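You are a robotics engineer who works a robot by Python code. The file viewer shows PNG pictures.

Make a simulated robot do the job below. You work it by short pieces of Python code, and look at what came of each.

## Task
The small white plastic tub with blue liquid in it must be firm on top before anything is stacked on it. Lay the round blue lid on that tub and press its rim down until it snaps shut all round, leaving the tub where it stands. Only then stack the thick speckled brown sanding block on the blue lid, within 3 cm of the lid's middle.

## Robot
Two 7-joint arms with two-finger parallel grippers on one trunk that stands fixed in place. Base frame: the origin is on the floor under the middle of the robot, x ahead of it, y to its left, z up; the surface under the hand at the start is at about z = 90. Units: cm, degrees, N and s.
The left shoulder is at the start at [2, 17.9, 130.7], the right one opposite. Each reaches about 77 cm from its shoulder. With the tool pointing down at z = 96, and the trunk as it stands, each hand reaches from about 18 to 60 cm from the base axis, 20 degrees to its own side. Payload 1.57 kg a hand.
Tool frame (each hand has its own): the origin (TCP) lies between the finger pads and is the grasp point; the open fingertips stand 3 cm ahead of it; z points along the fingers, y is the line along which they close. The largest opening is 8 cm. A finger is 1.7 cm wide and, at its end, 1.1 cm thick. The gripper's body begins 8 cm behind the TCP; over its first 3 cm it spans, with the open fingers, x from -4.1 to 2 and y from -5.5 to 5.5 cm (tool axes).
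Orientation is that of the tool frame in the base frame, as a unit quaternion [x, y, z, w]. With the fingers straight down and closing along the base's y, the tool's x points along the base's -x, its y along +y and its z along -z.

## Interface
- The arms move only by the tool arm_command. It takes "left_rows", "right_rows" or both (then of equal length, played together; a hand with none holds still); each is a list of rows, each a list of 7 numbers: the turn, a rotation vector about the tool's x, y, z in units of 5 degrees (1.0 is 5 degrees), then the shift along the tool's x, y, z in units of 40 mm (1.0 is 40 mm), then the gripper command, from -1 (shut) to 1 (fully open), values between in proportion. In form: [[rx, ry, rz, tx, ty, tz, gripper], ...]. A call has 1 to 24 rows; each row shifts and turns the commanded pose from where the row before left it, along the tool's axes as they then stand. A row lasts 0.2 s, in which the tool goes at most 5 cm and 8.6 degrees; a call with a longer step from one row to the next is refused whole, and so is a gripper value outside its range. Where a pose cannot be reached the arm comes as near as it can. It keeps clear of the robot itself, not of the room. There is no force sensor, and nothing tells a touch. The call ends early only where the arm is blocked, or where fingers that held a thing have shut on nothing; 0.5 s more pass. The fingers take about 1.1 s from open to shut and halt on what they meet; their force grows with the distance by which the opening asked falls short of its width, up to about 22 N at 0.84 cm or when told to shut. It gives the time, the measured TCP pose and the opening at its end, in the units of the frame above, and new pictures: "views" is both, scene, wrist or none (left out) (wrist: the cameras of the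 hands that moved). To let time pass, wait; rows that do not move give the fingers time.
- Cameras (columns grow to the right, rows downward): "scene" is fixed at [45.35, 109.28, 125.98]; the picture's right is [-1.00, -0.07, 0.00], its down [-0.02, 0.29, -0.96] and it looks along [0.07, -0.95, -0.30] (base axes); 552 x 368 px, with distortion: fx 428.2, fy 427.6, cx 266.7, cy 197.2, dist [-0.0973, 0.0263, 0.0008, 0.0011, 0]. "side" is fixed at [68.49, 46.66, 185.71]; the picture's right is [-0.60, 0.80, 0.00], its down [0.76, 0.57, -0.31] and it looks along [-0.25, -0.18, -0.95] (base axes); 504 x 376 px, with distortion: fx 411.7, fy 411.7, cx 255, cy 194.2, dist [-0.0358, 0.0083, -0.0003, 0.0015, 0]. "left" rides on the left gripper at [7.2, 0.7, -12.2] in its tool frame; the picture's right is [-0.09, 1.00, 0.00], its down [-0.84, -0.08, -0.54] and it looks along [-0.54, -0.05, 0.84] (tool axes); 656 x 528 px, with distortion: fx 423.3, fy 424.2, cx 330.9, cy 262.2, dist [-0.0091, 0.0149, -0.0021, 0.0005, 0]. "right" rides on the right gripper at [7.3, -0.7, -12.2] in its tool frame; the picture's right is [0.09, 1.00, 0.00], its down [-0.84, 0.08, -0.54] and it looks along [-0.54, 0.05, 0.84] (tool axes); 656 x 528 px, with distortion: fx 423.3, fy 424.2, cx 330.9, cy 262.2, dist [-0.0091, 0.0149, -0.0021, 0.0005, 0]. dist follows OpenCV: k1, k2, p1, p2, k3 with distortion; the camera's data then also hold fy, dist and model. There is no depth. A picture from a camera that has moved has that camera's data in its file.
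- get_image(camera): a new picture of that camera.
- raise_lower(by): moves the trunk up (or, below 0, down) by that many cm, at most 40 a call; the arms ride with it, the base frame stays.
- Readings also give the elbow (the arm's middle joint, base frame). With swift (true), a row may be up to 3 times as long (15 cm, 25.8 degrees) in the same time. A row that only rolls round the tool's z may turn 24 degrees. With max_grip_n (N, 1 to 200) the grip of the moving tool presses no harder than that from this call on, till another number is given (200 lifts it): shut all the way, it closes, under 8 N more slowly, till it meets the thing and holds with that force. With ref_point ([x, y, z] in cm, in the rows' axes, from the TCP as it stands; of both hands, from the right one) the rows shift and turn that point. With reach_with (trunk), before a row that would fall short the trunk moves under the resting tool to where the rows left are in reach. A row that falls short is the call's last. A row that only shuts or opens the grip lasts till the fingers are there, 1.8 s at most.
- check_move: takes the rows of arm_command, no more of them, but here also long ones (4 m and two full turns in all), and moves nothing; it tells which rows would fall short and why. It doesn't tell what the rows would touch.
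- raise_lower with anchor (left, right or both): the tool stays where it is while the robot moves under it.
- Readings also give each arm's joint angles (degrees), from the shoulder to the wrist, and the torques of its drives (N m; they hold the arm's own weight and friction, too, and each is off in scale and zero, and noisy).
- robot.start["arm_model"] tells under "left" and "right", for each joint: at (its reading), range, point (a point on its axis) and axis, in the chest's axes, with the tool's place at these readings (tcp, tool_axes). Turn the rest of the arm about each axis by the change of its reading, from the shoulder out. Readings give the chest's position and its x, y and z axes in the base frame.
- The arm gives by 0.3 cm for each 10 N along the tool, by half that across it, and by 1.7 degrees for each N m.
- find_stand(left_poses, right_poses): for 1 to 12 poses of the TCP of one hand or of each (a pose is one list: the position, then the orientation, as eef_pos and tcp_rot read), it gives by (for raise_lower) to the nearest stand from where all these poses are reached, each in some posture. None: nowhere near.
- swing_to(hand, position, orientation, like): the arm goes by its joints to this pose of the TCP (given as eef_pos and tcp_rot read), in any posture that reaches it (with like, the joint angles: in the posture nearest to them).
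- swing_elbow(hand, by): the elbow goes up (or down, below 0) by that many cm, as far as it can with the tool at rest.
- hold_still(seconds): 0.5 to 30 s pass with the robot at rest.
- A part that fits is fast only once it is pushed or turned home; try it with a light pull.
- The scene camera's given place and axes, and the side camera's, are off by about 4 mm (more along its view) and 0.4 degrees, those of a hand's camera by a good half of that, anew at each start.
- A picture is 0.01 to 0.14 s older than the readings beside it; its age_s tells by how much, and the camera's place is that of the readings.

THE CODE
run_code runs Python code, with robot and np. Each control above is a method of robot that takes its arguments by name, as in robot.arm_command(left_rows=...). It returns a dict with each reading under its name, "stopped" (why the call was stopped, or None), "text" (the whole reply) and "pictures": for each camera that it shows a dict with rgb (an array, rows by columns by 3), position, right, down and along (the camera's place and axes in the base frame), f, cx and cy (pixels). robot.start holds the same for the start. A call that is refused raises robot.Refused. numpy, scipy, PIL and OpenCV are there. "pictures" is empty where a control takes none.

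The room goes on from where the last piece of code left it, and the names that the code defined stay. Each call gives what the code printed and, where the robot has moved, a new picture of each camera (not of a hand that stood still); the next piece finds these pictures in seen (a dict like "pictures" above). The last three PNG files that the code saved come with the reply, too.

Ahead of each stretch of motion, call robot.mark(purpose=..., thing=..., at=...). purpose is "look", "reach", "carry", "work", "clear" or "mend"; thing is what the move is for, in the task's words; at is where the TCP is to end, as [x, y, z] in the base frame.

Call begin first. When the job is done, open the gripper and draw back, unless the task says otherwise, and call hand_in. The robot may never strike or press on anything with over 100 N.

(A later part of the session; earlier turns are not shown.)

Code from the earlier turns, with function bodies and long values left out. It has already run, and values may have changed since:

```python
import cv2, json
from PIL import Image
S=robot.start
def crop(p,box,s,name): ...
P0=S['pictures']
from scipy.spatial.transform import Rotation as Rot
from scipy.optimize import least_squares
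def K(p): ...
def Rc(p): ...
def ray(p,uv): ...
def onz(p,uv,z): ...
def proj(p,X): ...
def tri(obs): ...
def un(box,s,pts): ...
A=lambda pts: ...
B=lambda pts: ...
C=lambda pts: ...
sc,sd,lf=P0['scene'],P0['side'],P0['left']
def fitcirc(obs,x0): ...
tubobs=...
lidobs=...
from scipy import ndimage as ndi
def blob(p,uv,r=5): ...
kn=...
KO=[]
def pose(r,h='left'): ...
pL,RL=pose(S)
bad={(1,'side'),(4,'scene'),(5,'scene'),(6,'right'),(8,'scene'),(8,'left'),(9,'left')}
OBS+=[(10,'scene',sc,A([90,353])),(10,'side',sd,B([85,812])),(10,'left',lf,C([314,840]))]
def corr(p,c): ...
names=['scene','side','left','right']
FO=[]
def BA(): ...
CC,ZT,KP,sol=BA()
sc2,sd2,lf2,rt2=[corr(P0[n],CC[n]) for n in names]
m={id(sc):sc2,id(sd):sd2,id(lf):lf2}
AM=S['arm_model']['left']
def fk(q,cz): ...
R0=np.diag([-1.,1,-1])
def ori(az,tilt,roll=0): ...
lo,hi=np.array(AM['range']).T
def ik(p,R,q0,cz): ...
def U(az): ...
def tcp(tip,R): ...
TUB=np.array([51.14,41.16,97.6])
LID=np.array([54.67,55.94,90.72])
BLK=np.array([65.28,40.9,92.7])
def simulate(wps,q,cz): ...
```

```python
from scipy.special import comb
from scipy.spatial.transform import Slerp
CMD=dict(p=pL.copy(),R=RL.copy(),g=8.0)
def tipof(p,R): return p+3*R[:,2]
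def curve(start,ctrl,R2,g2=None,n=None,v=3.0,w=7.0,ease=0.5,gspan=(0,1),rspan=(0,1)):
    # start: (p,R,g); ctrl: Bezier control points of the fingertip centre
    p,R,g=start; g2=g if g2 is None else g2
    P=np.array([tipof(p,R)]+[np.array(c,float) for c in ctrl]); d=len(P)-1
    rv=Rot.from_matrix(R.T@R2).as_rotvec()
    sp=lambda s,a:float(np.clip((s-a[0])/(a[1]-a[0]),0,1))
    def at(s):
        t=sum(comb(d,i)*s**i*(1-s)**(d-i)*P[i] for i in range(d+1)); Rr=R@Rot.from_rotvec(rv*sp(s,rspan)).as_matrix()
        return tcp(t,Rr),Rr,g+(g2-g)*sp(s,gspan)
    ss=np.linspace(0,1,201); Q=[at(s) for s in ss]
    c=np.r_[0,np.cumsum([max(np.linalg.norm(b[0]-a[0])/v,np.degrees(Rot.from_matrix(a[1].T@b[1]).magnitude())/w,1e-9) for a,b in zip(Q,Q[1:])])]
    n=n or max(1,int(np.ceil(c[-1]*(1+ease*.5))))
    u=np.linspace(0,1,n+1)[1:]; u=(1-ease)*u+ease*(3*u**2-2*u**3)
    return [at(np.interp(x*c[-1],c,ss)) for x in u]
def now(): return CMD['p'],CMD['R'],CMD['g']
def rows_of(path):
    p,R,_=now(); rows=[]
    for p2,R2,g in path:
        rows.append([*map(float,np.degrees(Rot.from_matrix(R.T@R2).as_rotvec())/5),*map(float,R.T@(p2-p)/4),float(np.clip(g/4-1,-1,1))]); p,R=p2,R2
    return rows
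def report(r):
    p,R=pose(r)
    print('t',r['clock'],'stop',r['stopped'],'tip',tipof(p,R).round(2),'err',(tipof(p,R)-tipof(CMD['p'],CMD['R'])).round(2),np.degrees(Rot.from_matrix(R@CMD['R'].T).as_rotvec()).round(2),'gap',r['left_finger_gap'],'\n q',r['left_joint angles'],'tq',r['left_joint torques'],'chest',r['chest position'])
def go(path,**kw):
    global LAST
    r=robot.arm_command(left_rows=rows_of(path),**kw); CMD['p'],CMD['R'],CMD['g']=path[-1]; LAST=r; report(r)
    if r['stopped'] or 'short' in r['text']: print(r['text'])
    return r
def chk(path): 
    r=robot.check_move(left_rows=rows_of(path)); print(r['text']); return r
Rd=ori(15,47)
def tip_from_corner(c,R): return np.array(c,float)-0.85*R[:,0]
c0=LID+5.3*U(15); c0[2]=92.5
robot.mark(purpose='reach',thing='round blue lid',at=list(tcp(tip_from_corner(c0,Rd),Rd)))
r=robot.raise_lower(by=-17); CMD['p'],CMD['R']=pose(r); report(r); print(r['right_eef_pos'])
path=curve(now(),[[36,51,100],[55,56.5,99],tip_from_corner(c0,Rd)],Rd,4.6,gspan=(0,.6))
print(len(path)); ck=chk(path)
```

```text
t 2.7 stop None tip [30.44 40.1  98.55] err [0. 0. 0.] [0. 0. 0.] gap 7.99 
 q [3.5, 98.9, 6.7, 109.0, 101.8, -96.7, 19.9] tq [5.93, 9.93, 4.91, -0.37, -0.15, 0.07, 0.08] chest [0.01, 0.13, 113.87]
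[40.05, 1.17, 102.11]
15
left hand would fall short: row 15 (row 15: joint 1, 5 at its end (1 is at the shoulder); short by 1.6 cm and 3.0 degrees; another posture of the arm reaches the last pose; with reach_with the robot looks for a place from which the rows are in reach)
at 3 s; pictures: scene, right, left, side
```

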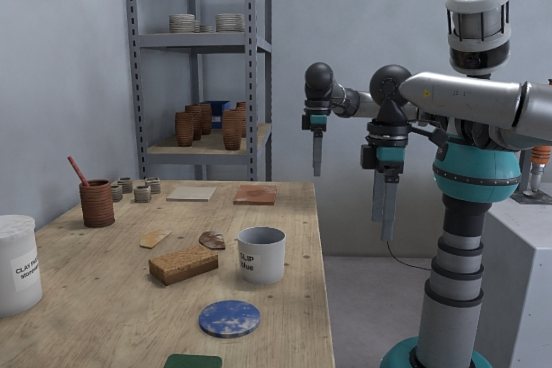

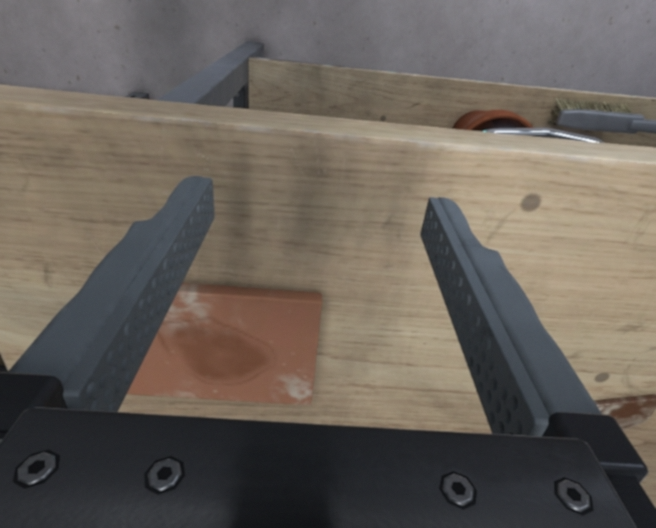

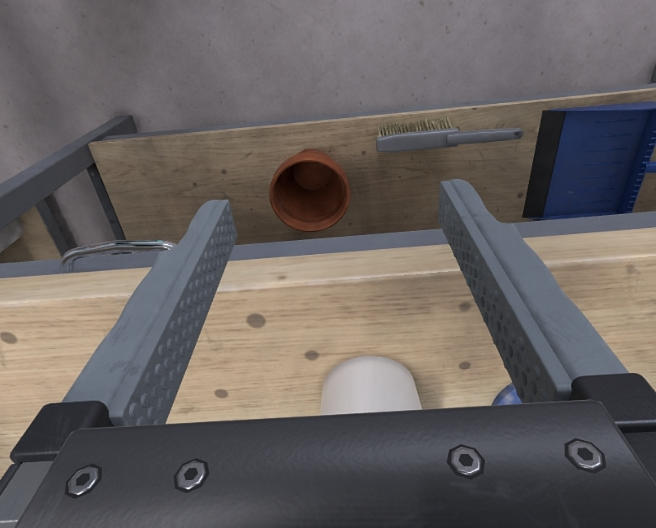

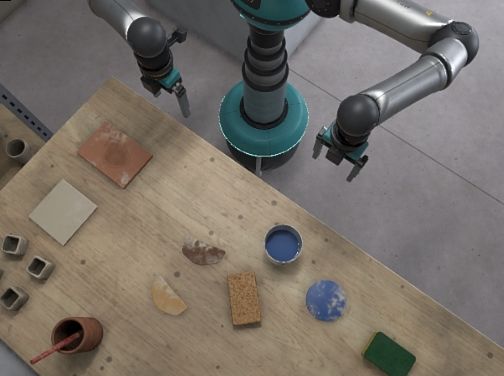

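```python
P1=dict(seen)
r=robot.swing_elbow(hand='left',by=-11); report(r); print(r['left_elbow'])
CMD['p'],CMD['R']=pose(r)
path=curve(now(),[[36,52,100],[55,56.5,99],tip_from_corner(c0,Rd)],Rd,4.6,gspan=(0,.6))
ck=chk(path)
if 'fall short' not in ck['text'] or 'no row' in ck['text']: go(path)
```

```text
t 4.4 stop None tip [30.39 40.25 98.46] err [-0.05  0.15 -0.09] [0. 0. 0.] gap 7.99 
 q [-25.7, 92.4, 41.6, 109.0, 97.4, -104.3, 21.2] tq [6.2, 9.21, 5.1, -0.34, -0.01, -0.13, 0.06] chest [0.05, 0.09, 113.54]
[5.34, 47.03, 115.68]
left hand would fall short: row 15 (row 15: joint 1, 5 at its end (1 is at the shoulder); short by 1.5 cm and 3.0 degrees; another posture of the arm reaches the last pose; with reach_with the robot looks for a place from which the rows are in reach)
at 4 s; pictures: scene, side
```

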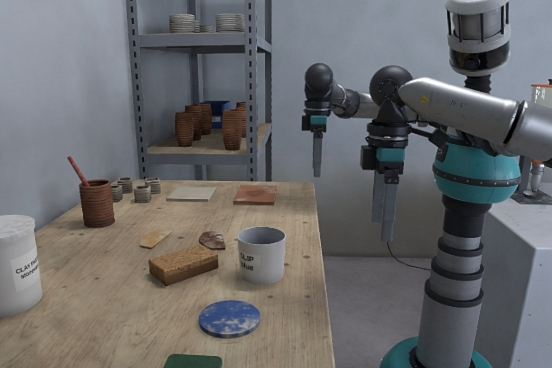

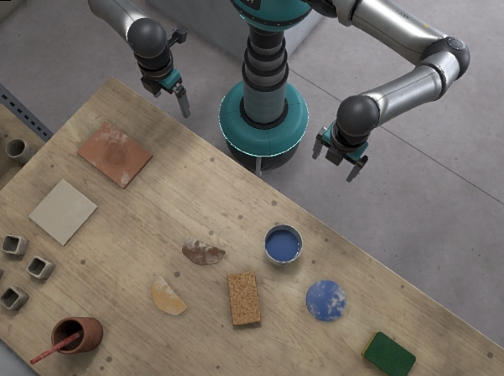

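```python
qn=np.array(r['left_joint angles']); cz=113.6
for tip,R in (([40,54,102],ori(12,30)),([46,55,101],ori(15,40)),([52,56,100],ori(15,45))):
    q,e=ik(tcp(tip,R),R,np.array([55,65,-50,70,85,-50,0.]),cz); print(tip,q.round(0),round(e,2),fk(q,cz)[2][3].round(1))
    print(np.array([tipof(*fk(qn+(q-qn)*s,cz)[:2]) for s in np.linspace(0,1,7)]).round(1))
```

```text
[40, 54, 102] [ 59.  95. -44.  90.  88. -75.   8.] 0.0 [  2.6  47.1 115.6]
[[ 30.5  40.1  98.4]
 [ 32.7  41.6  98.9]
 [ 34.8  43.5  99.4]
 [ 36.5  45.7 100.1]
 [ 38.   48.3 100.8]
 [ 39.1  51.1 101.5]
 [ 40.   54.  102. ]]
[46, 55, 101] [ 58.  90. -47.  87.  80. -62.  14.] 0.0 [  4.9  47.  114.1]
[[ 30.5  40.1  98.4]
 [ 33.6  41.9  98.3]
 [ 36.5  44.1  98.4]
 [ 39.3  46.5  98.7]
 [ 41.8  49.2  99.2]
 [ 44.   52.1 100. ]
 [ 46.   55.  101. ]]
[52, 56, 100] [ 61.  79. -47.  76.  74. -58.  10.] 0.0 [  9.7  46.1 111.6]
[[ 30.5  40.1  98.4]
 [ 34.1  42.8  97.9]
 [ 37.7  45.6  97.4]
 [ 41.3  48.4  97.1]
 [ 44.9  51.   97.2]
 [ 48.6  53.5  98.1]
 [ 52.   56.  100. ]]
at 4 s; pictures: none, as the robot has not moved
```

```python
tip,R=[52,56.5,102],ori(15,45)
q,e=ik(tcp(tip,R),R,np.array([55,60,-45,70,80,-50,0.]),cz); print(q.round(0))
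r=robot.swing_to(hand='left',position=list(map(float,tcp(tip,R))),orientation=list(map(float,Rot.from_matrix(R).as_quat())),like=list(map(float,q)))
CMD['p'],CMD['R']=tcp(tip,R),R; report(r)
CMD['p'],CMD['R']=pose(r)
im=robot.get_image(camera='left'); P2=im['pictures']['left']; Image.fromarray(P2['rgb']).save('a.png')
path=curve(now(),[[58,57,99],tip_from_corner(c0,Rd)],Rd,4.6,v=2.5)
ck=chk(path)
if 'would fall short' not in ck['text']: go(path)
```

```text
[ 62.  77. -42.  74.  72. -63.   8.]
t 7.7 stop None tip [ 52.07  56.5  101.83] err [ 0.07  0.   -0.17] [-0.11  0.29 -0.1 ] gap 7.99 
 q [-30.0, 110.3, 17.6, 73.3, 105.2, -37.7, 8.2] tq [8.31, 10.11, 5.27, -1.5, -0.2, 0.91, 0.05] chest [0.05, 0.09, 113.58]
left hand would fall short: row 7 (row 7: joint 1, 5 at its end (1 is at the shoulder); short by 0.9 cm and 0.0 degrees; another posture of the arm reaches the last pose; with reach_with the robot looks for a place from which the rows are in reach)
at 8 s; pictures: scene, left, side, a.png
```

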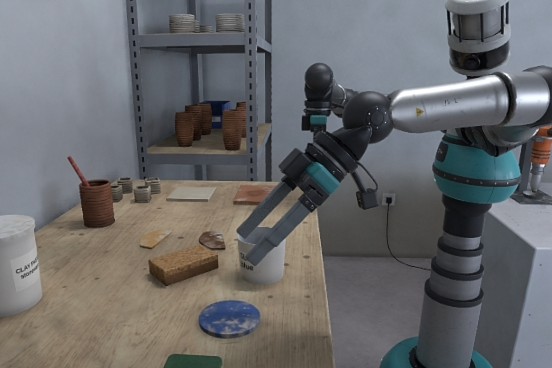

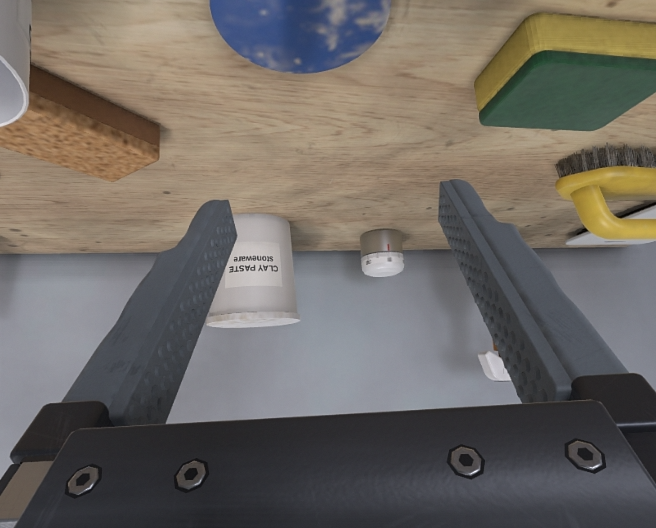

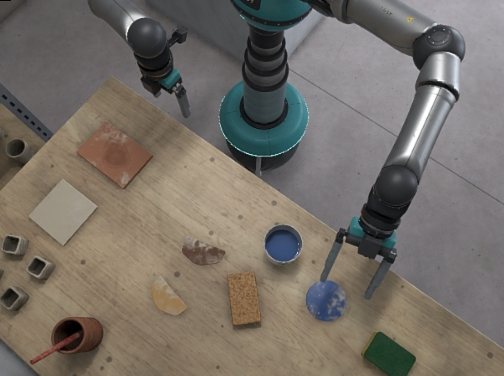

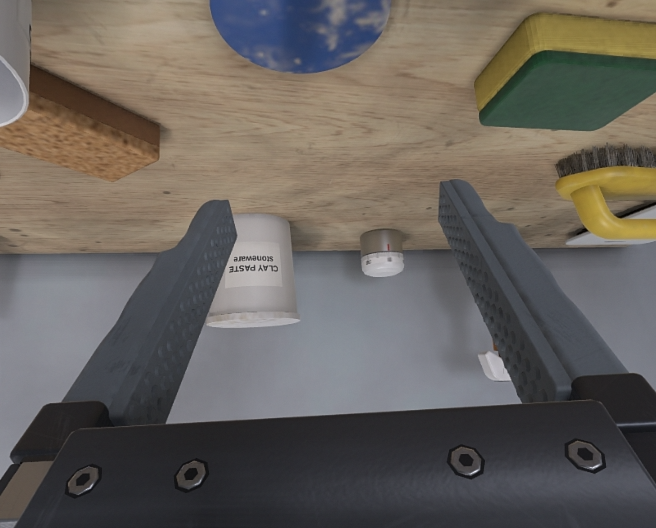

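```python
def wp(tip,R,g=4.6,dz=0): return (tcp(np.array(tip,float)+[0,0,dz],R),R,g)
c1=c0.copy();c1[2]=90.2;c2=c1-14*U(15)
for dz in (0,3,5):
    pth=[wp(tip_from_corner(c0,Rd),Rd,dz=dz),wp(tip_from_corner(c1,Rd),Rd,dz=dz),wp(tip_from_corner(c2,Rd),Rd,dz=dz),
      wp([40,52,98],ori(15,60,40),dz=dz),wp([34,50.5,92],ori(15,88,88),dz=dz),wp([38.7,51.7,90.4],ori(15,90,90),dz=dz),wp([38.7,51.7,102],ori(15,90,90),dz=dz),wp(TUB-3.3*U(10)+[0,0,2],ori(10,77,90),dz=dz),
      wp(TUB+[0,0,3],ori(25,20,45),dz=dz),wp(TUB+3*U(25),ori(25,20,45),dz=dz),wp(BLK+[0,0,-1.5],ori(45,48,0),dz=dz)]
    print(dz); chk(pth)
```

```text
0
left hand would fall short: row 1, 2, 9, 10, 11 (row 1: joint 1, 5 at its end (1 is at the shoulder); short by 0.6 cm and 0.0 degrees; another posture of the arm reaches the last pose; with reach_with the robot looks for a place from which the rows are in reach)
3
left hand would fall short: row 2, 9, 10, 11 (row 2: joint 1, 5 at its end (1 is at the shoulder); short by 0.8 cm and 0.0 degrees; another posture of the arm reaches the last pose; with reach_with the robot looks for a place from which the rows are in reach)
5
left hand would fall short: row 9, 10, 11 (row 9: joint 2, 5 at its end (1 is at the shoulder); short by 5.2 cm and 67.0 degrees; another posture of the arm reaches the last pose; with reach_with the robot looks for a place from which the rows are in reach)
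at 8 s; pictures: scene, side
```

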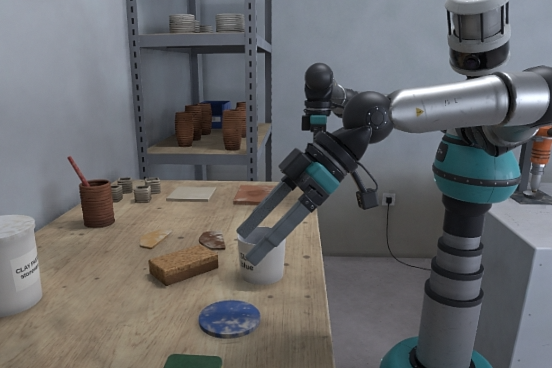

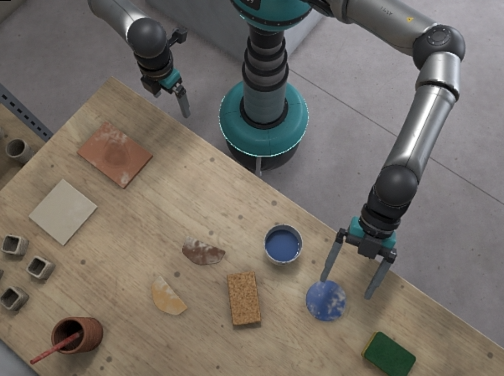

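```python
p2=corr(P2,CC['left'])
X=onz(p2,[[210,2],[222,35],[255,64],[300,73],[350,61],[378,37],[390,3]],90.7); print(np.hypot(*(X-LID)[:,:2].T).round(2))
r=robot.raise_lower(by=-5.3); CMD['p'],CMD['R']=pose(r); report(r); print(r['right_eef_pos'])
c0[2]=91.8
path=curve(now(),[[58.5,57,96],tip_from_corner(c0,Rd)],Rd,4.6,v=2.2)
ck=chk(path)
if 'would fall short' not in ck['text']: go(path)
```

```text
[4.33 4.32 4.52 4.56 4.66 4.68 4.65]
t 8.9 stop None tip [52.1  56.49 96.81] err [0. 0. 0.] [0. 0. 0.] gap 7.99 
 q [-29.8, 110.1, 17.9, 73.3, 104.9, -38.1, 8.2] tq [7.82, 10.81, 5.08, -1.72, -0.14, 0.91, 0.08] chest [-0.07, -0.05, 108.24]
[40.0, 1.05, 96.89]
every row is in reach
t 10.6 stop None tip [60.27 57.55 92.4 ] err [-0.08  0.09 -0.02] [ 0.19 -0.06 -0.14] gap 4.54 
 q [-66.7, 125.5, 34.1, 43.3, 137.2, -30.3, -14.5] tq [11.97, 3.96, 2.88, -2.74, -0.02, 0.94, 0.09] chest [-0.08, -0.03, 108.26]
at 11 s; pictures: scene, right, left, side
```

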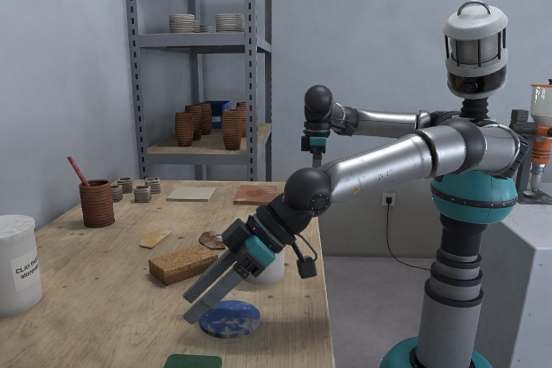

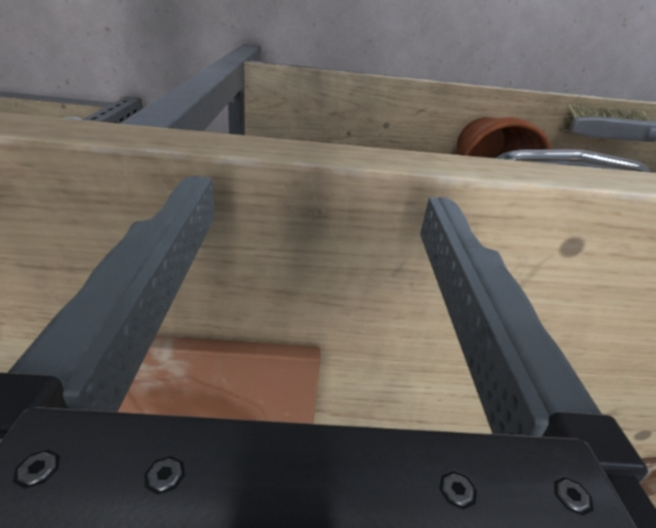

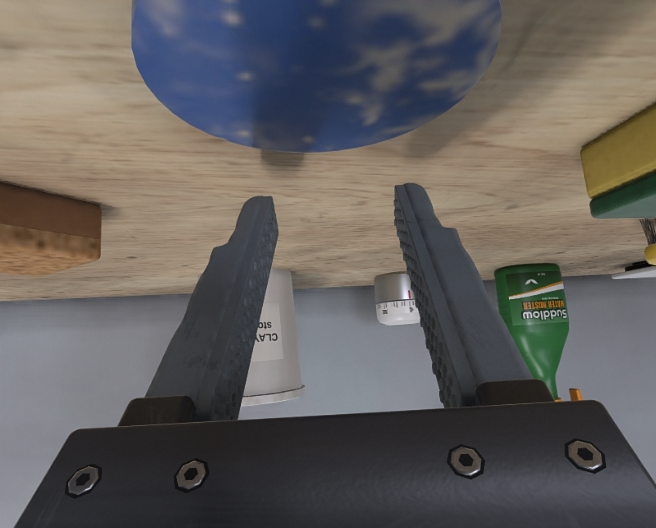

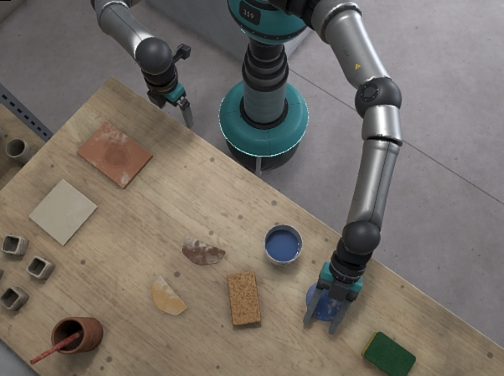

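```python
P3=dict(seen); p3=corr(P3['left'],CC['left'])
def blueness(p):
    a=p['rgb'].astype(float); return a[:,:,2]-a[:,:,0]
def edgepts(p,c,Rr,angs,img,span=0.6,sign=-1,thr=2):
    out=[]
    for a in angs:
        rs=np.linspace(Rr-span,Rr+span,61); uv=proj(p,[np.array(c)+x*U(a) for x in rs])
        if uv.min()<1 or uv[:,0].max()>img.shape[1]-2 or uv[:,1].max()>img.shape[0]-2: continue
        v=ndi.map_coordinates(ndi.gaussian_filter(img,0.7),[uv[:,1],uv[:,0]],order=3); g=sign*np.gradient(v)/np.linalg.norm(uv[1]-uv[0]); i=g.argmax()
        if g[i]>thr and 0<i<60: out.append(uv[i])
    return np.array(out)
e3=edgepts(p3,LID,4.52,range(-90,120,6),blueness(p3),thr=8); e2=edgepts(p2,LID,4.52,range(-90,120,6),blueness(p2),thr=8)
es=edgepts(sd2,LID,4.52,range(0,360,10),blueness(sd2),thr=8)
print(len(e2),len(e3),len(es))
print(fitcirc([(p2,e2),(p3,e3)],[*LID,4.5]))
def fitz(p,e,z):
    X=onz(p,e,z); s=least_squares(lambda x:np.hypot(X[:,0]-x[0],X[:,1]-x[1])-x[2],[*X.mean(0)[:2],4.4],loss='soft_l1',f_scale=.03); return s.x.round(2),s.fun.std().round(3)
for z in (90.6,90.75,90.9): print(z,fitz(p2,e2,z),fitz(p3,e3,z),fitz(sd2,es,z))
print(tri([(p2,np.array([159.5,159])),(p3,np.array([100,260])),(lf2,C([549,765]))]))
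print(tri([(p2,np.array([159.5,126])),(p3,np.array([101,205])),(lf2,C([541,690]))]))
```

```text
32 28 36
(array([54.89637174, 56.16309291, 90.4677672 ,  4.61045736]), array([ 0.01, -0.  , -0.  ,  0.02,  0.02,  0.01,  0.03,  0.02,  0.03,
       -0.02,  0.04,  0.03,  0.01,  0.02,  0.02, -0.06,  0.02,  0.  ,
        0.03,  0.01, -0.01,  0.01,  0.01, -0.  ,  0.02, -0.01, -0.03,
       -0.04, -0.05, -0.04, -0.06, -0.05,  0.  , -0.  , -0.01, -0.02,
       -0.01, -0.03, -0.  , -0.02, -0.02, -0.04, -0.01, -0.01, -0.  ,
       -0.03, -0.  , -0.04, -0.01,  0.01, -0.01, -0.01,  0.01,  0.01,
        0.01,  0.03,  0.03,  0.05,  0.07,  0.07]))
90.6 (array([54.79, 56.12,  4.55]), np.float64(0.019)) (array([54.66, 56.15,  4.55]), np.float64(0.011)) (array([54.71, 55.93,  4.5 ]), np.float64(0.054))
90.75 (array([54.64, 56.09,  4.51]), np.float64(0.019)) (array([54.44, 56.11,  4.45]), np.float64(0.011)) (array([54.73, 55.92,  4.49]), np.float64(0.054))
90.9 (array([54.48, 56.06,  4.47]), np.float64(0.019)) (array([54.22, 56.06,  4.36]), np.float64(0.011)) (array([54.76, 55.9 ,  4.48]), np.float64(0.054))
(array([67.09621737, 46.92866702, 92.79220136]), [array([-1.1, -0.3]), array([-0.6, -0.9]), array([0.8, 0.5])])
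(array([67.12863915, 46.96308876, 90.05205188]), [array([ 0.4, -0.8]), array([0.7, 1.5]), array([-0.5, -0.1])])
at 11 s; pictures: none, as the robot has not moved
```

```python
LID=np.array([54.65,56.08,90.68]); LF=LID-U(15)*(12.55/np.cos(np.radians(15)))
c1=LID+5.15*U(15);c1[2]=90.17; c2=LF+4.48*U(15);c2[2]=90.17
pa=curve(now(),[tip_from_corner(c1,Rd)],Rd,n=3); pb=curve(pa[-1],[tip_from_corner(c2,Rd)],Rd,n=14,ease=0.8)
robot.mark(purpose='work',thing='round blue lid',at=list(map(float,pb[-1][0])))
ck=chk(pa+pb)
if 'would fall short' not in ck['text']: go(pa+pb)
```

```text
every row is in reach
t 14.3 stop None tip [46.93 54.05 90.78] err [-0.06  0.02 -0.01] [ 0.32 -0.3  -0.09] gap 4.55 
 q [-18.2, 126.9, -25.8, 94.7, 131.9, -1.5, 1.3] tq [5.55, 8.36, 1.57, -1.94, -0.13, -0.53, 0.03] chest [-0.07, -0.07, 108.2]
at 14 s; pictures: scene, left, side
```

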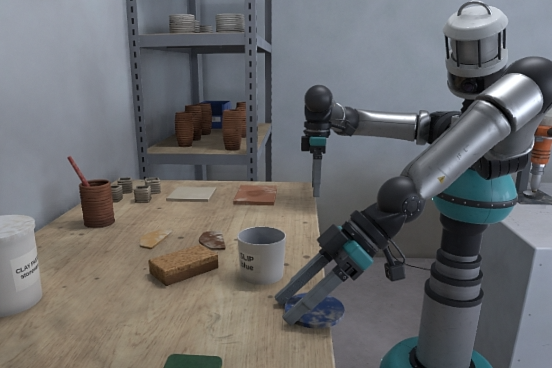

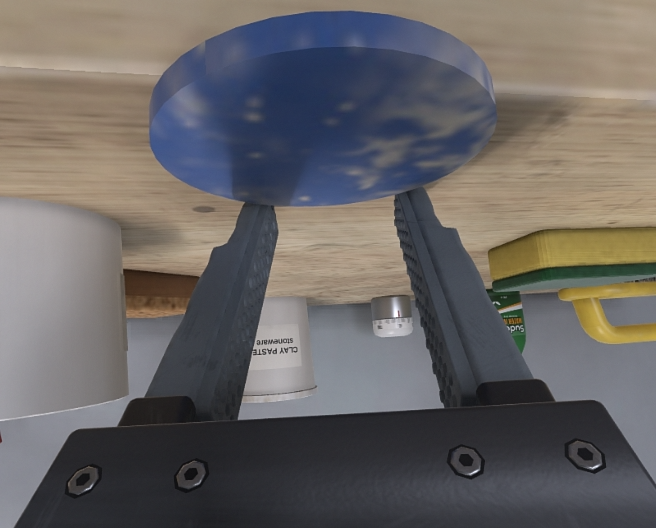

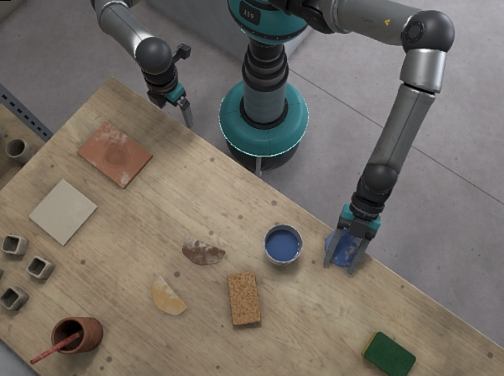

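```python
P4=dict(seen); p4=corr(P4['left'],CC['left'])
top=np.array([[149.5,138],[170,96],[208,71],[270,51],[335,46],[400,52],[460,72],[496,112],[470,160],[420,186],[340,204],[260,205],[190,186],[160,164]])
bot=np.array([[206,40],[270,17],[335,11],[400,17],[450,35],[180,57]])
for z in (90.6,90.7,90.8): print(z,fitz(p4,top,z))
for z in (89.9,90,90.1): print(z,fitz(p4,bot,z))
crop(P4['scene'],(220,210,380,350),6,'a.png')
AZ=15
Rp=ori(AZ,90,90)
pre=LF-U(AZ)*(4.52+2.0); pre[2]=90.33
path=curve(now(),[[48,54.3,97],[33,50.3,99.5],[31.5,50,91],pre],Rp,3.2,rspan=(0.08,0.9),w=7)
print(len(path))
for p,R,g in path:
    t=tipof(p,R); cs=np.array([t+R@[a*.85,b*(g/2+1.1),0] for a in(1,-1) for b in(1,-1)]); print(t.round(1),'lowest',cs[cs[:,2].argmin()].round(1),'cam',(p+R@[8,0.7,-12.5]).round(1))
chk(path)
```

```text
90.6 (array([42.51, 52.85,  4.72]), np.float64(0.041))
90.7 (array([42.29, 52.8 ,  4.63]), np.float64(0.04))
90.8 (array([42.07, 52.75,  4.54]), np.float64(0.039))
89.9 (array([42.34, 52.82,  4.59]), np.float64(0.008))
90 (array([42.15, 52.78,  4.51]), np.float64(0.008))
90.1 (array([41.96, 52.74,  4.43]), np.float64(0.008))
19
[46.9 54.  92.2] lowest [45.5 57.1 91.5] cam [30.5 50.3 96.9]
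[46.5 53.9 93.1] lowest [46.7 50.6 92.3] cam [30.  50.3 97.6]
[45.9 53.7 93.8] lowest [46.1 50.5 92.8] cam [29.3 50.3 97.9]
[45.1 53.5 94.5] lowest [45.2 50.4 93.2] cam [28.3 50.3 98.1]
[44.  53.2 95.1] lowest [44.  50.3 93.5] cam [27.1 50.3 98.2]
[42.7 52.9 95.6] lowest [42.6 50.2 93.7] cam [25.7 50.3 98.2]
[41.3 52.5 95.9] lowest [41.1 50.  93.8] cam [24.1 50.3 98.1]
[39.8 52.1 96. ] lowest [39.6 49.9 93.6] cam [22.6 50.4 97.7]
[38.4 51.8 95.8] lowest [38.1 49.9 93.3] cam [21.  50.6 97.2]
[37.1 51.4 95.5] lowest [36.7 49.9 92.8] cam [19.7 50.8 96.5]
[35.9 51.1 95. ] lowest [35.5 49.9 92.2] cam [18.5 51.1 95.8]
[35.1 50.9 94.4] lowest [34.7 50.1 91.5] cam [17.6 51.5 95. ]
[34.4 50.7 93.7] lowest [34.  50.2 90.8] cam [17.  52.  94.2]
[34.1 50.6 93. ] lowest [33.7 50.5 90. ] cam [16.7 52.5 93.5]
[33.9 50.6 92.4] lowest [33.6 50.7 89.4] cam [16.7 53.  92.8]
[34.  50.6 91.8] lowest [33.7 51.  88.9] cam [16.8 53.5 92.3]
[34.2 50.6 91.3] lowest [34.  51.3 88.5] cam [17.1 54.  91.9]
[34.6 50.7 90.9] lowest [34.4 51.6 88.1] cam [17.5 54.5 91.6]
[35.8 51.  90.3] lowest [35.6 51.9 87.6] cam [18.8 54.7 91. ]
every row is in reach
at 14 s; pictures: scene, side, a.png
```

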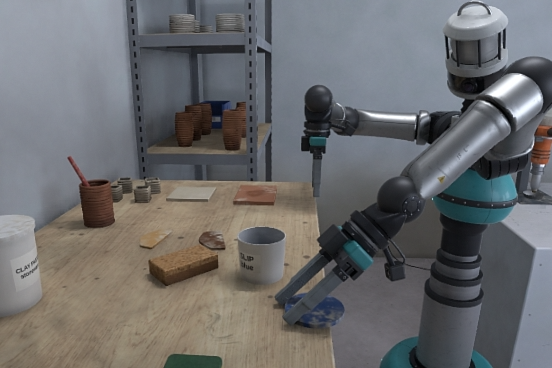

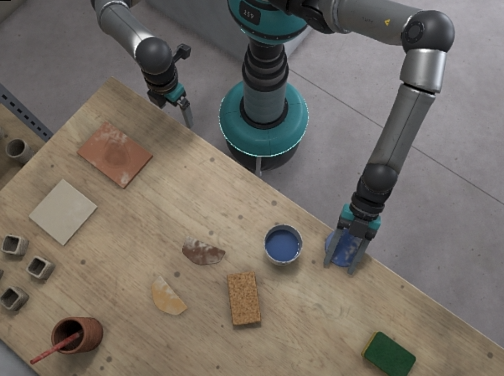

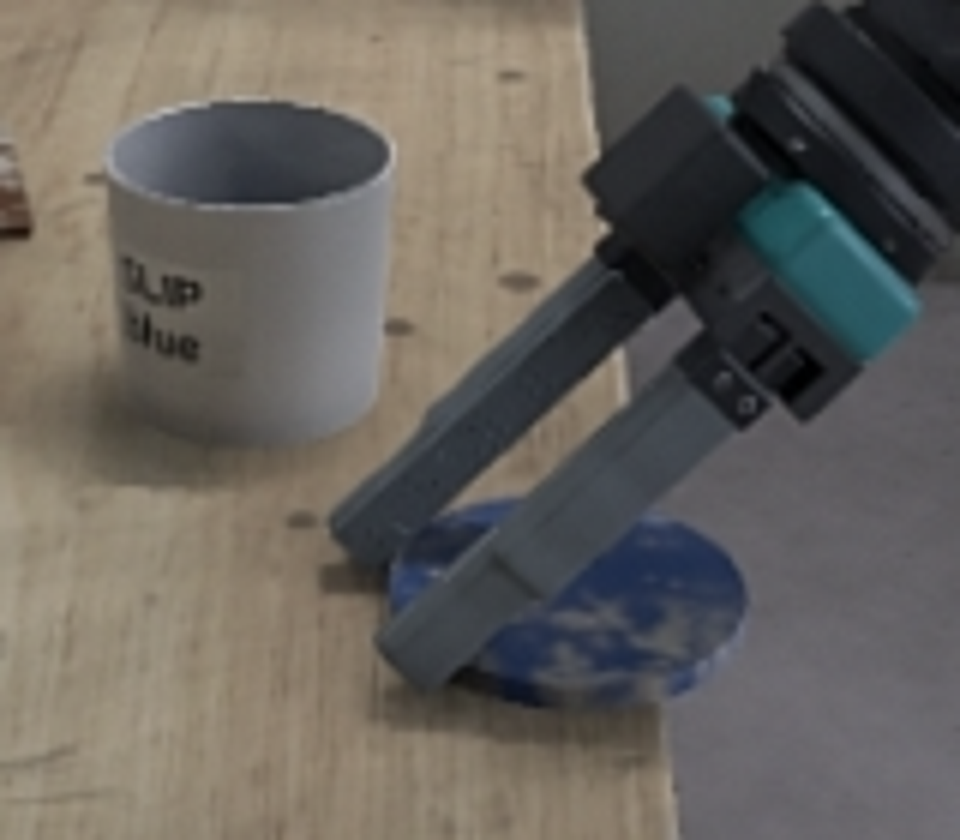

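```python
LF=np.array([42.12,52.77,90.8])
pre=LF-U(AZ)*(4.52+1.5); pre[2]=90.4
path=curve(now(),[[48,54.3,97],[33,50.3,99.5],[32,50.1,91],pre],Rp,3.0,rspan=(0.08,0.9),w=7)
robot.mark(purpose='reach',thing='round blue lid',at=list(map(float,path[-1][0])))
r=go(path)
```

```text
t 18.4 stop None tip [36.06 51.29 90.17] err [-0.25  0.07 -0.23] [-0.08 -0.24  0.17] gap 3.07 
 q [-23.6, 114.1, -52.0, 116.3, 121.0, 82.4, -99.1] tq [4.33, 10.61, 1.86, -0.52, -0.11, 1.05, 0.05] chest [-0.06, -0.04, 108.21]
at 18 s; pictures: scene, left, side
```

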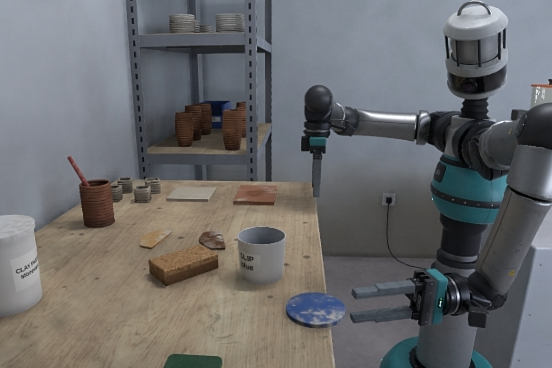

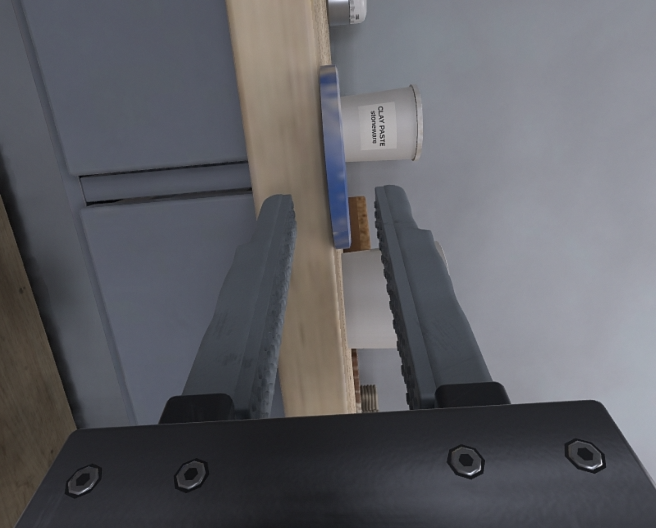

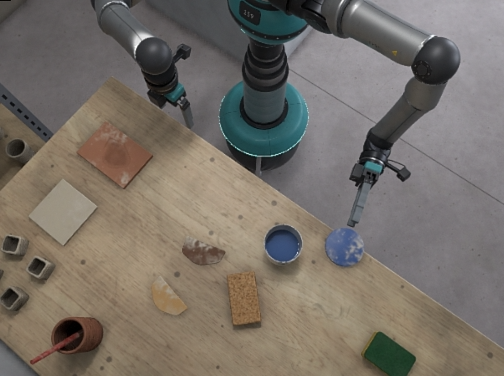

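```python
P5=dict(seen); p5=corr(P5['left'],CC['left']); s5=corr(P5['side'],CC['side']); c5=corr(P5['scene'],CC['scene'])
def circ(c,Rr,Rm=np.eye(3),n=72): return np.array([np.array(c)+Rm@(Rr*U(a)) for a in np.linspace(0,360,n)])
def overlay(p,box,s,curves,name):
    im=Image.fromarray(p['rgb']).crop(box); im=np.array(im.resize((im.width*s,im.height*s),Image.BICUBIC))
    for X,col in curves:
        for u in (proj(p,X)-box[:2]+.5)*s-.5:
            if abs(u).max()<5000: cv2.circle(im,(int(round(u[0])),int(round(u[1]))),1,col,-1)
    Image.fromarray(im).save(name)
def fing(r):
    p,R=pose(r);g=r['left_finger_gap']; return np.array([p+R@[a*.85,b*(g/2),3] for a in(1,-1) for b in(1,-1)])
cv=[(circ(LF,4.52),(255,0,0)),(circ(LF-[0,0,.8],4.52),(0,255,0)),(fing(r),(255,255,0)),(circ(TUB,4.19),(255,0,255))]
overlay(p5,(250,50,470,270),5,cv,'a.png'); overlay(c5,(225,215,400,345),6,cv,'b.png'); overlay(s5,(250,190,390,280),8,cv,'c.png')
print(fitz(s5,edgepts(s5,LF,4.52,range(0,360,10),blueness(s5),thr=6),90.8))
print(P5['left']['position'],pose(r)[0]+pose(r)[1]@[7.2,.7,-12.2])
print(robot.get_image(camera='left')['text'])
```

```text
(array([42.16, 52.63,  4.49]), np.float64(0.065))
[19.65 54.25 90.88] [19.49790317 54.25654891 90.79675001]
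taken
at 18 s; pictures: a.png, b.png, c.png
```

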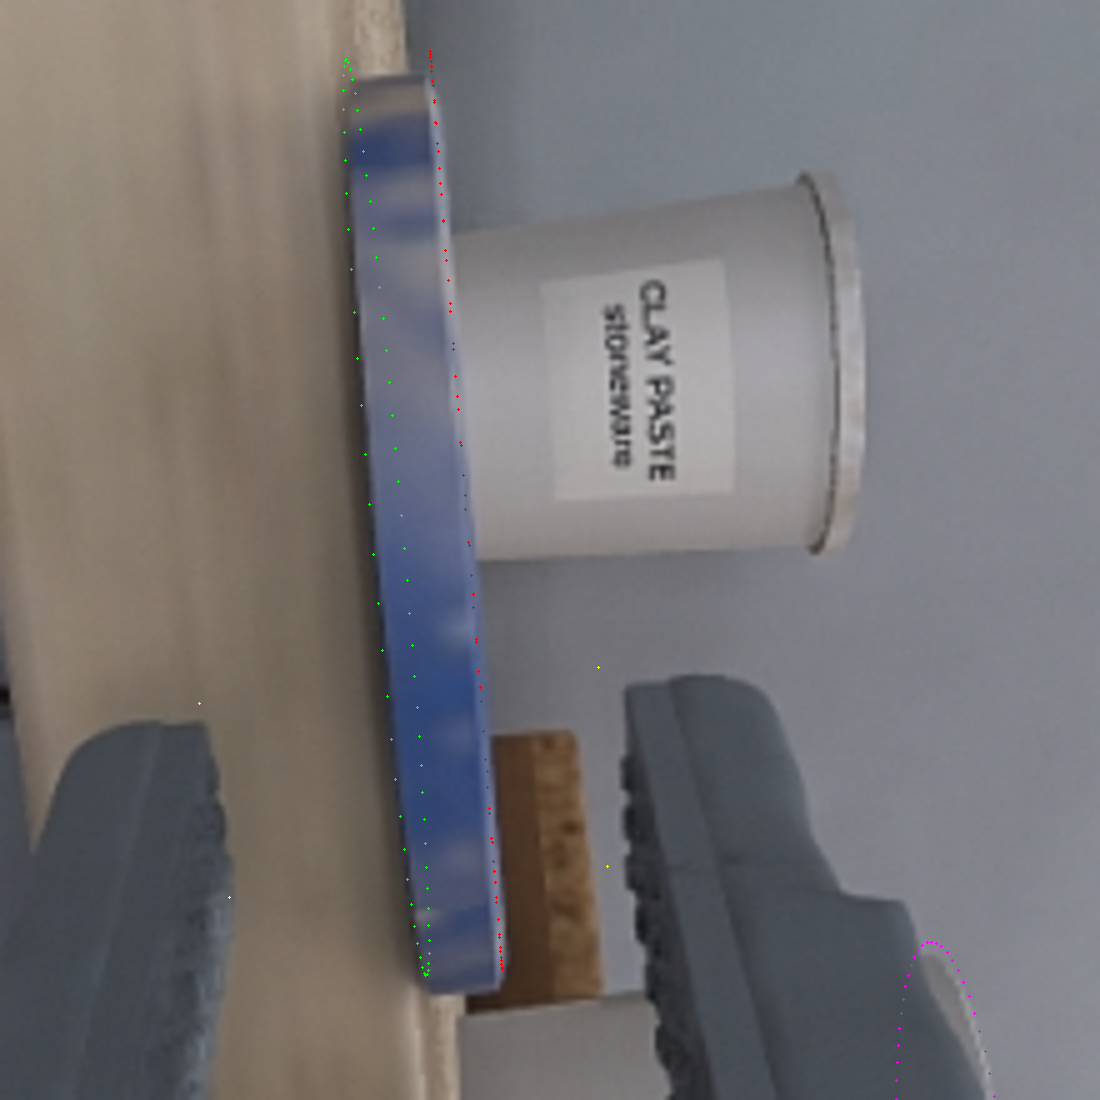

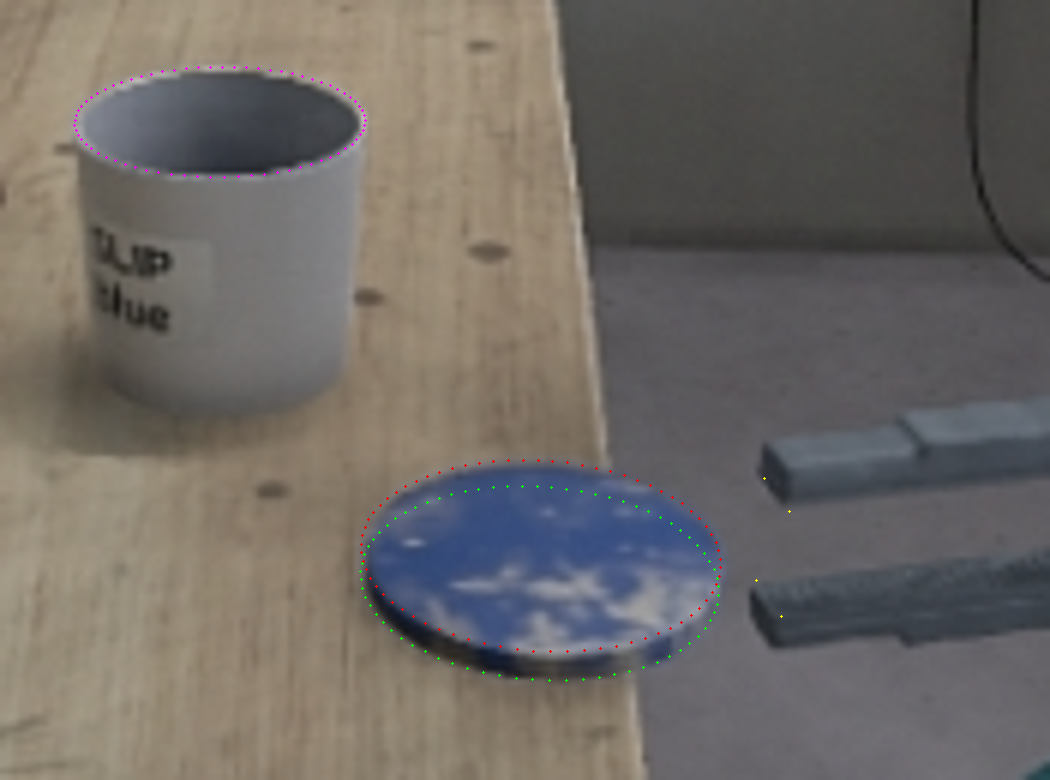

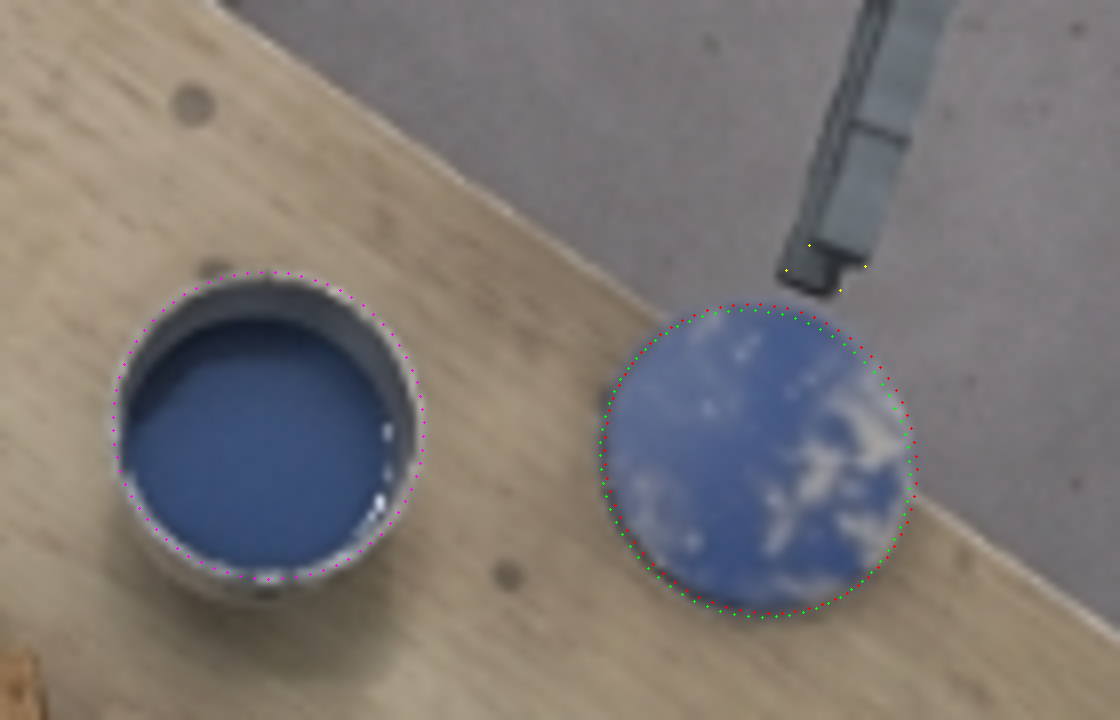

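```python
LF=np.array([42.17,52.63,90.8])
t=LF-U(AZ)*(4.52-1.15); t[2]=90.45
pa=curve(now(),[t],Rp,2.4,n=4,ease=0.8); pa.append((pa[-1][0],pa[-1][1],0.0))
robot.mark(purpose='reach',thing='round blue lid',at=list(map(float,pa[-1][0])))
r=go(pa,max_grip_n=15)
```

```text
t 20.9 stop None tip [38.7  51.85 90.4 ] err [-0.21  0.09 -0.05] [-0.02 -0.29  0.22] gap 0.7 
 q [-25.2, 113.2, -45.8, 113.1, 123.0, 77.5, -99.7] tq [3.3, 9.08, 1.74, -0.49, -0.27, 0.4, -0.01] chest [-0.07, -0.06, 108.25]
at 21 s; pictures: scene, left, side
```

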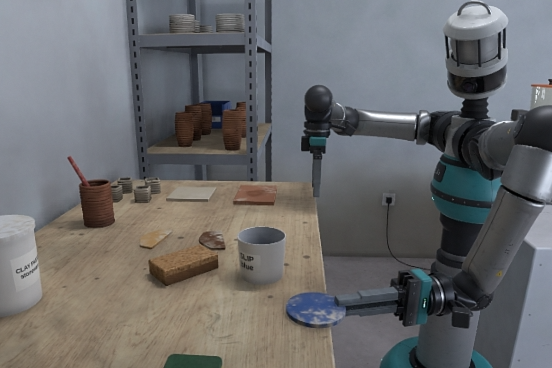

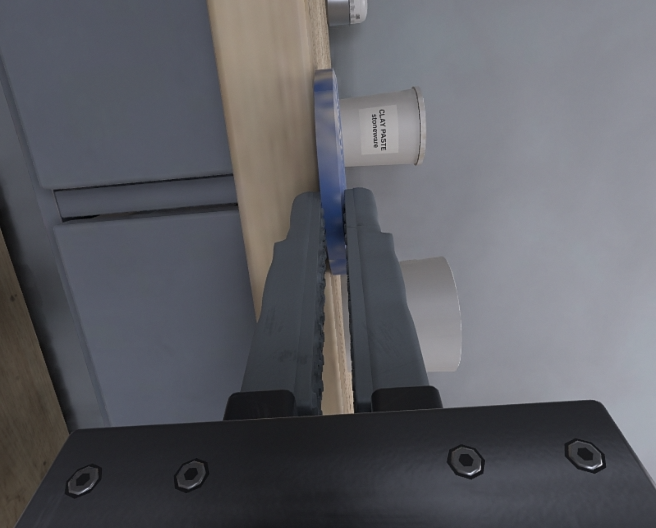

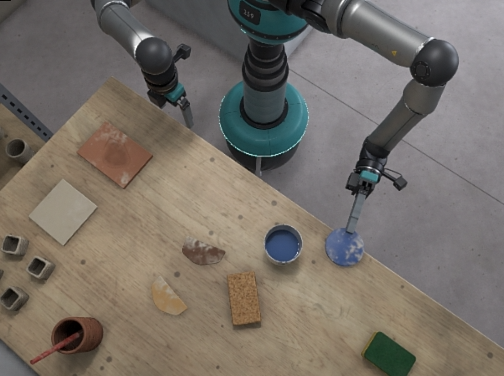

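```python
P6=dict(seen); r6=r
CMD['p'],CMD['R']=pose(r)
Lt=CMD['R'].T@(LF-[0,0,.4]-CMD['p']); print(Lt)
Rq=ori(15,80,90)
ctr=np.array([TUB[0],TUB[1],100.4])+0.3*U(15)
t=tipof(ctr-Rq@Lt,Rq); t0=tipof(CMD['p'],CMD['R'])
path=curve(now(),[t0+[-.5,0,9],[39,48,104.5],t],Rq,v=1.9,ease=0.8,rspan=(0.3,1))
for p,R,g in path:
    c=p+R@Lt; print(c.round(1),np.hypot(*(c-TUB)[:2]).round(1))
robot.mark(purpose='carry',thing='round blue lid',at=list(map(float,path[-1][0])))
ck=chk(path)
if 'would fall short' not in ck['text']: r=go(path)
```

```text
[-0.15510671 -0.02183578  6.5490507 ]
[42.1 52.6 90.8] 14.6
[42.1 52.6 91.6] 14.6
[42.1 52.6 92.6] 14.6
[42.1 52.4 93.8] 14.5
[42.1 52.2 95.2] 14.3
[42.2 51.8 96.7] 13.9
[42.4 51.2 98.2] 13.3
[42.9 50.4 99.5] 12.4
[ 43.6  49.3 100.6] 11.1
[ 44.5  48.  101.3] 9.5
[ 45.7  46.7 101.6] 7.8
[ 46.8  45.5 101.7] 6.1
[ 47.9  44.4 101.5] 4.6
[ 48.9  43.4 101.3] 3.1
[ 49.8  42.6 101. ] 1.9
[ 50.6  42.  100.7] 1.0
[ 51.1  41.5 100.5] 0.3
[ 51.4  41.2 100.4] 0.3
every row is in reach
t 24.8 stop None tip [ 47.99  40.16 100.93] err [-0.03 -0.32 -0.11] [ 0.14 -0.03 -0.25] gap 0.7 
 q [-16.2, 136.1, -22.2, 130.9, 162.1, 57.0, -115.9] tq [6.88, 7.8, 2.8, -2.09, -0.38, 1.13, 0.02] chest [-0.11, -0.05, 108.57]
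at 25 s; pictures: scene, left, side
```

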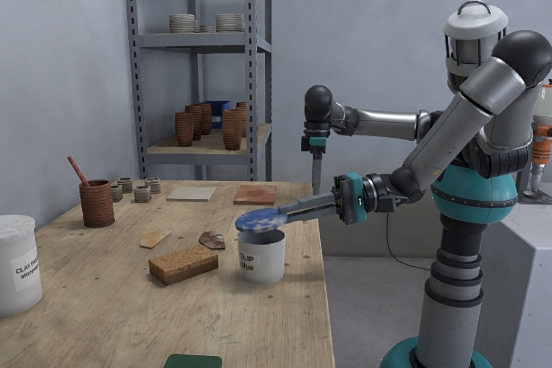

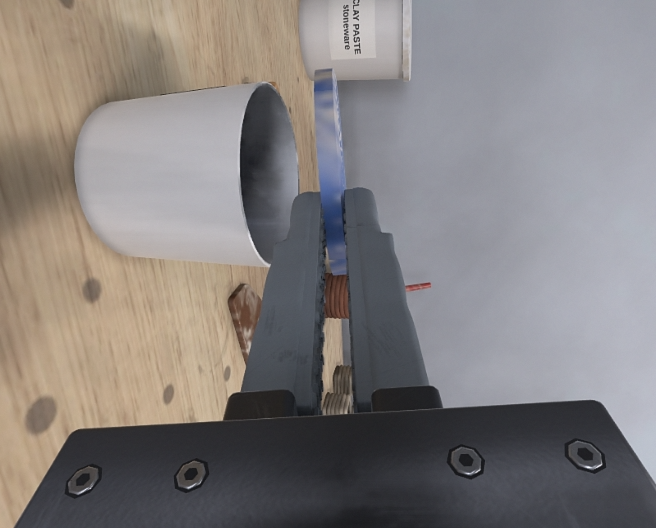

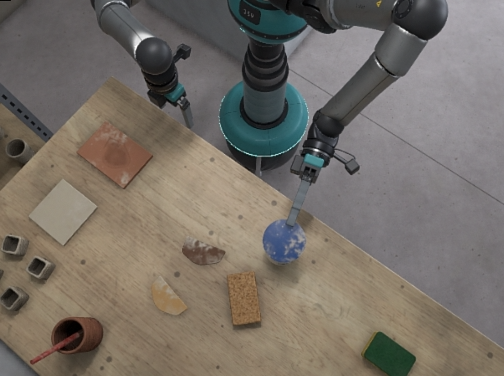

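```python
def cams(P): return [corr(P[n],CC[n]) for n in('left','scene','side')]
# mount of the hand camera, to read the settled pose from a picture
MR=RL.T@Rc(lf).T
Mp=np.mean([pose(a)[1].T@(b['position']-pose(a)[0]) for a,b in((S,lf),(r6,P6['left']))],axis=0); print(Mp)
def pose_pic(p):
    R=Rc(p).T@MR.T; return p['position']-R@Mp,R
P7=dict(seen); l7,c7,s7=cams(P7)
pp,RR=pose_pic(P7['left']); print(tipof(pp,RR),tipof(*pose_pic(P6['left'])))
p6,R6=pose_pic(P6['left']); Lt=R6.T@(LF-[0,0,.4]-p6); Rl=RR@R6.T
lc=pp+RR@Lt; print(lc)
cv=[(circ(lc+Rl[:,2]*.4,4.5,Rl),(255,0,0)),(circ(lc-Rl[:,2]*.4,4.5,Rl),(0,255,0)),(circ(TUB,4.19),(255,0,255))]
overlay(l7,(200,55,400,290),5,cv,'a.png'); overlay(c7,(225,190,325,290),10,cv,'b.png'); overlay(s7,(250,205,320,275),14,cv,'c.png')
e=edgepts(s7,lc+[0,0,.4],4.5,range(0,360,10),blueness(s7),thr=6); print(fitz(s7,e,lc[2]+.4))
```

```text
[  7.21496897   0.71034661 -12.1106162 ]
[ 48.01957118  40.31986377 100.89502689] [38.63313488 51.78720951 90.45010601]
[ 51.49398987  41.122254   100.18312378]
(array([51.21, 41.18,  4.54]), np.float64(0.077))
at 25 s; pictures: a.png, b.png, c.png
```

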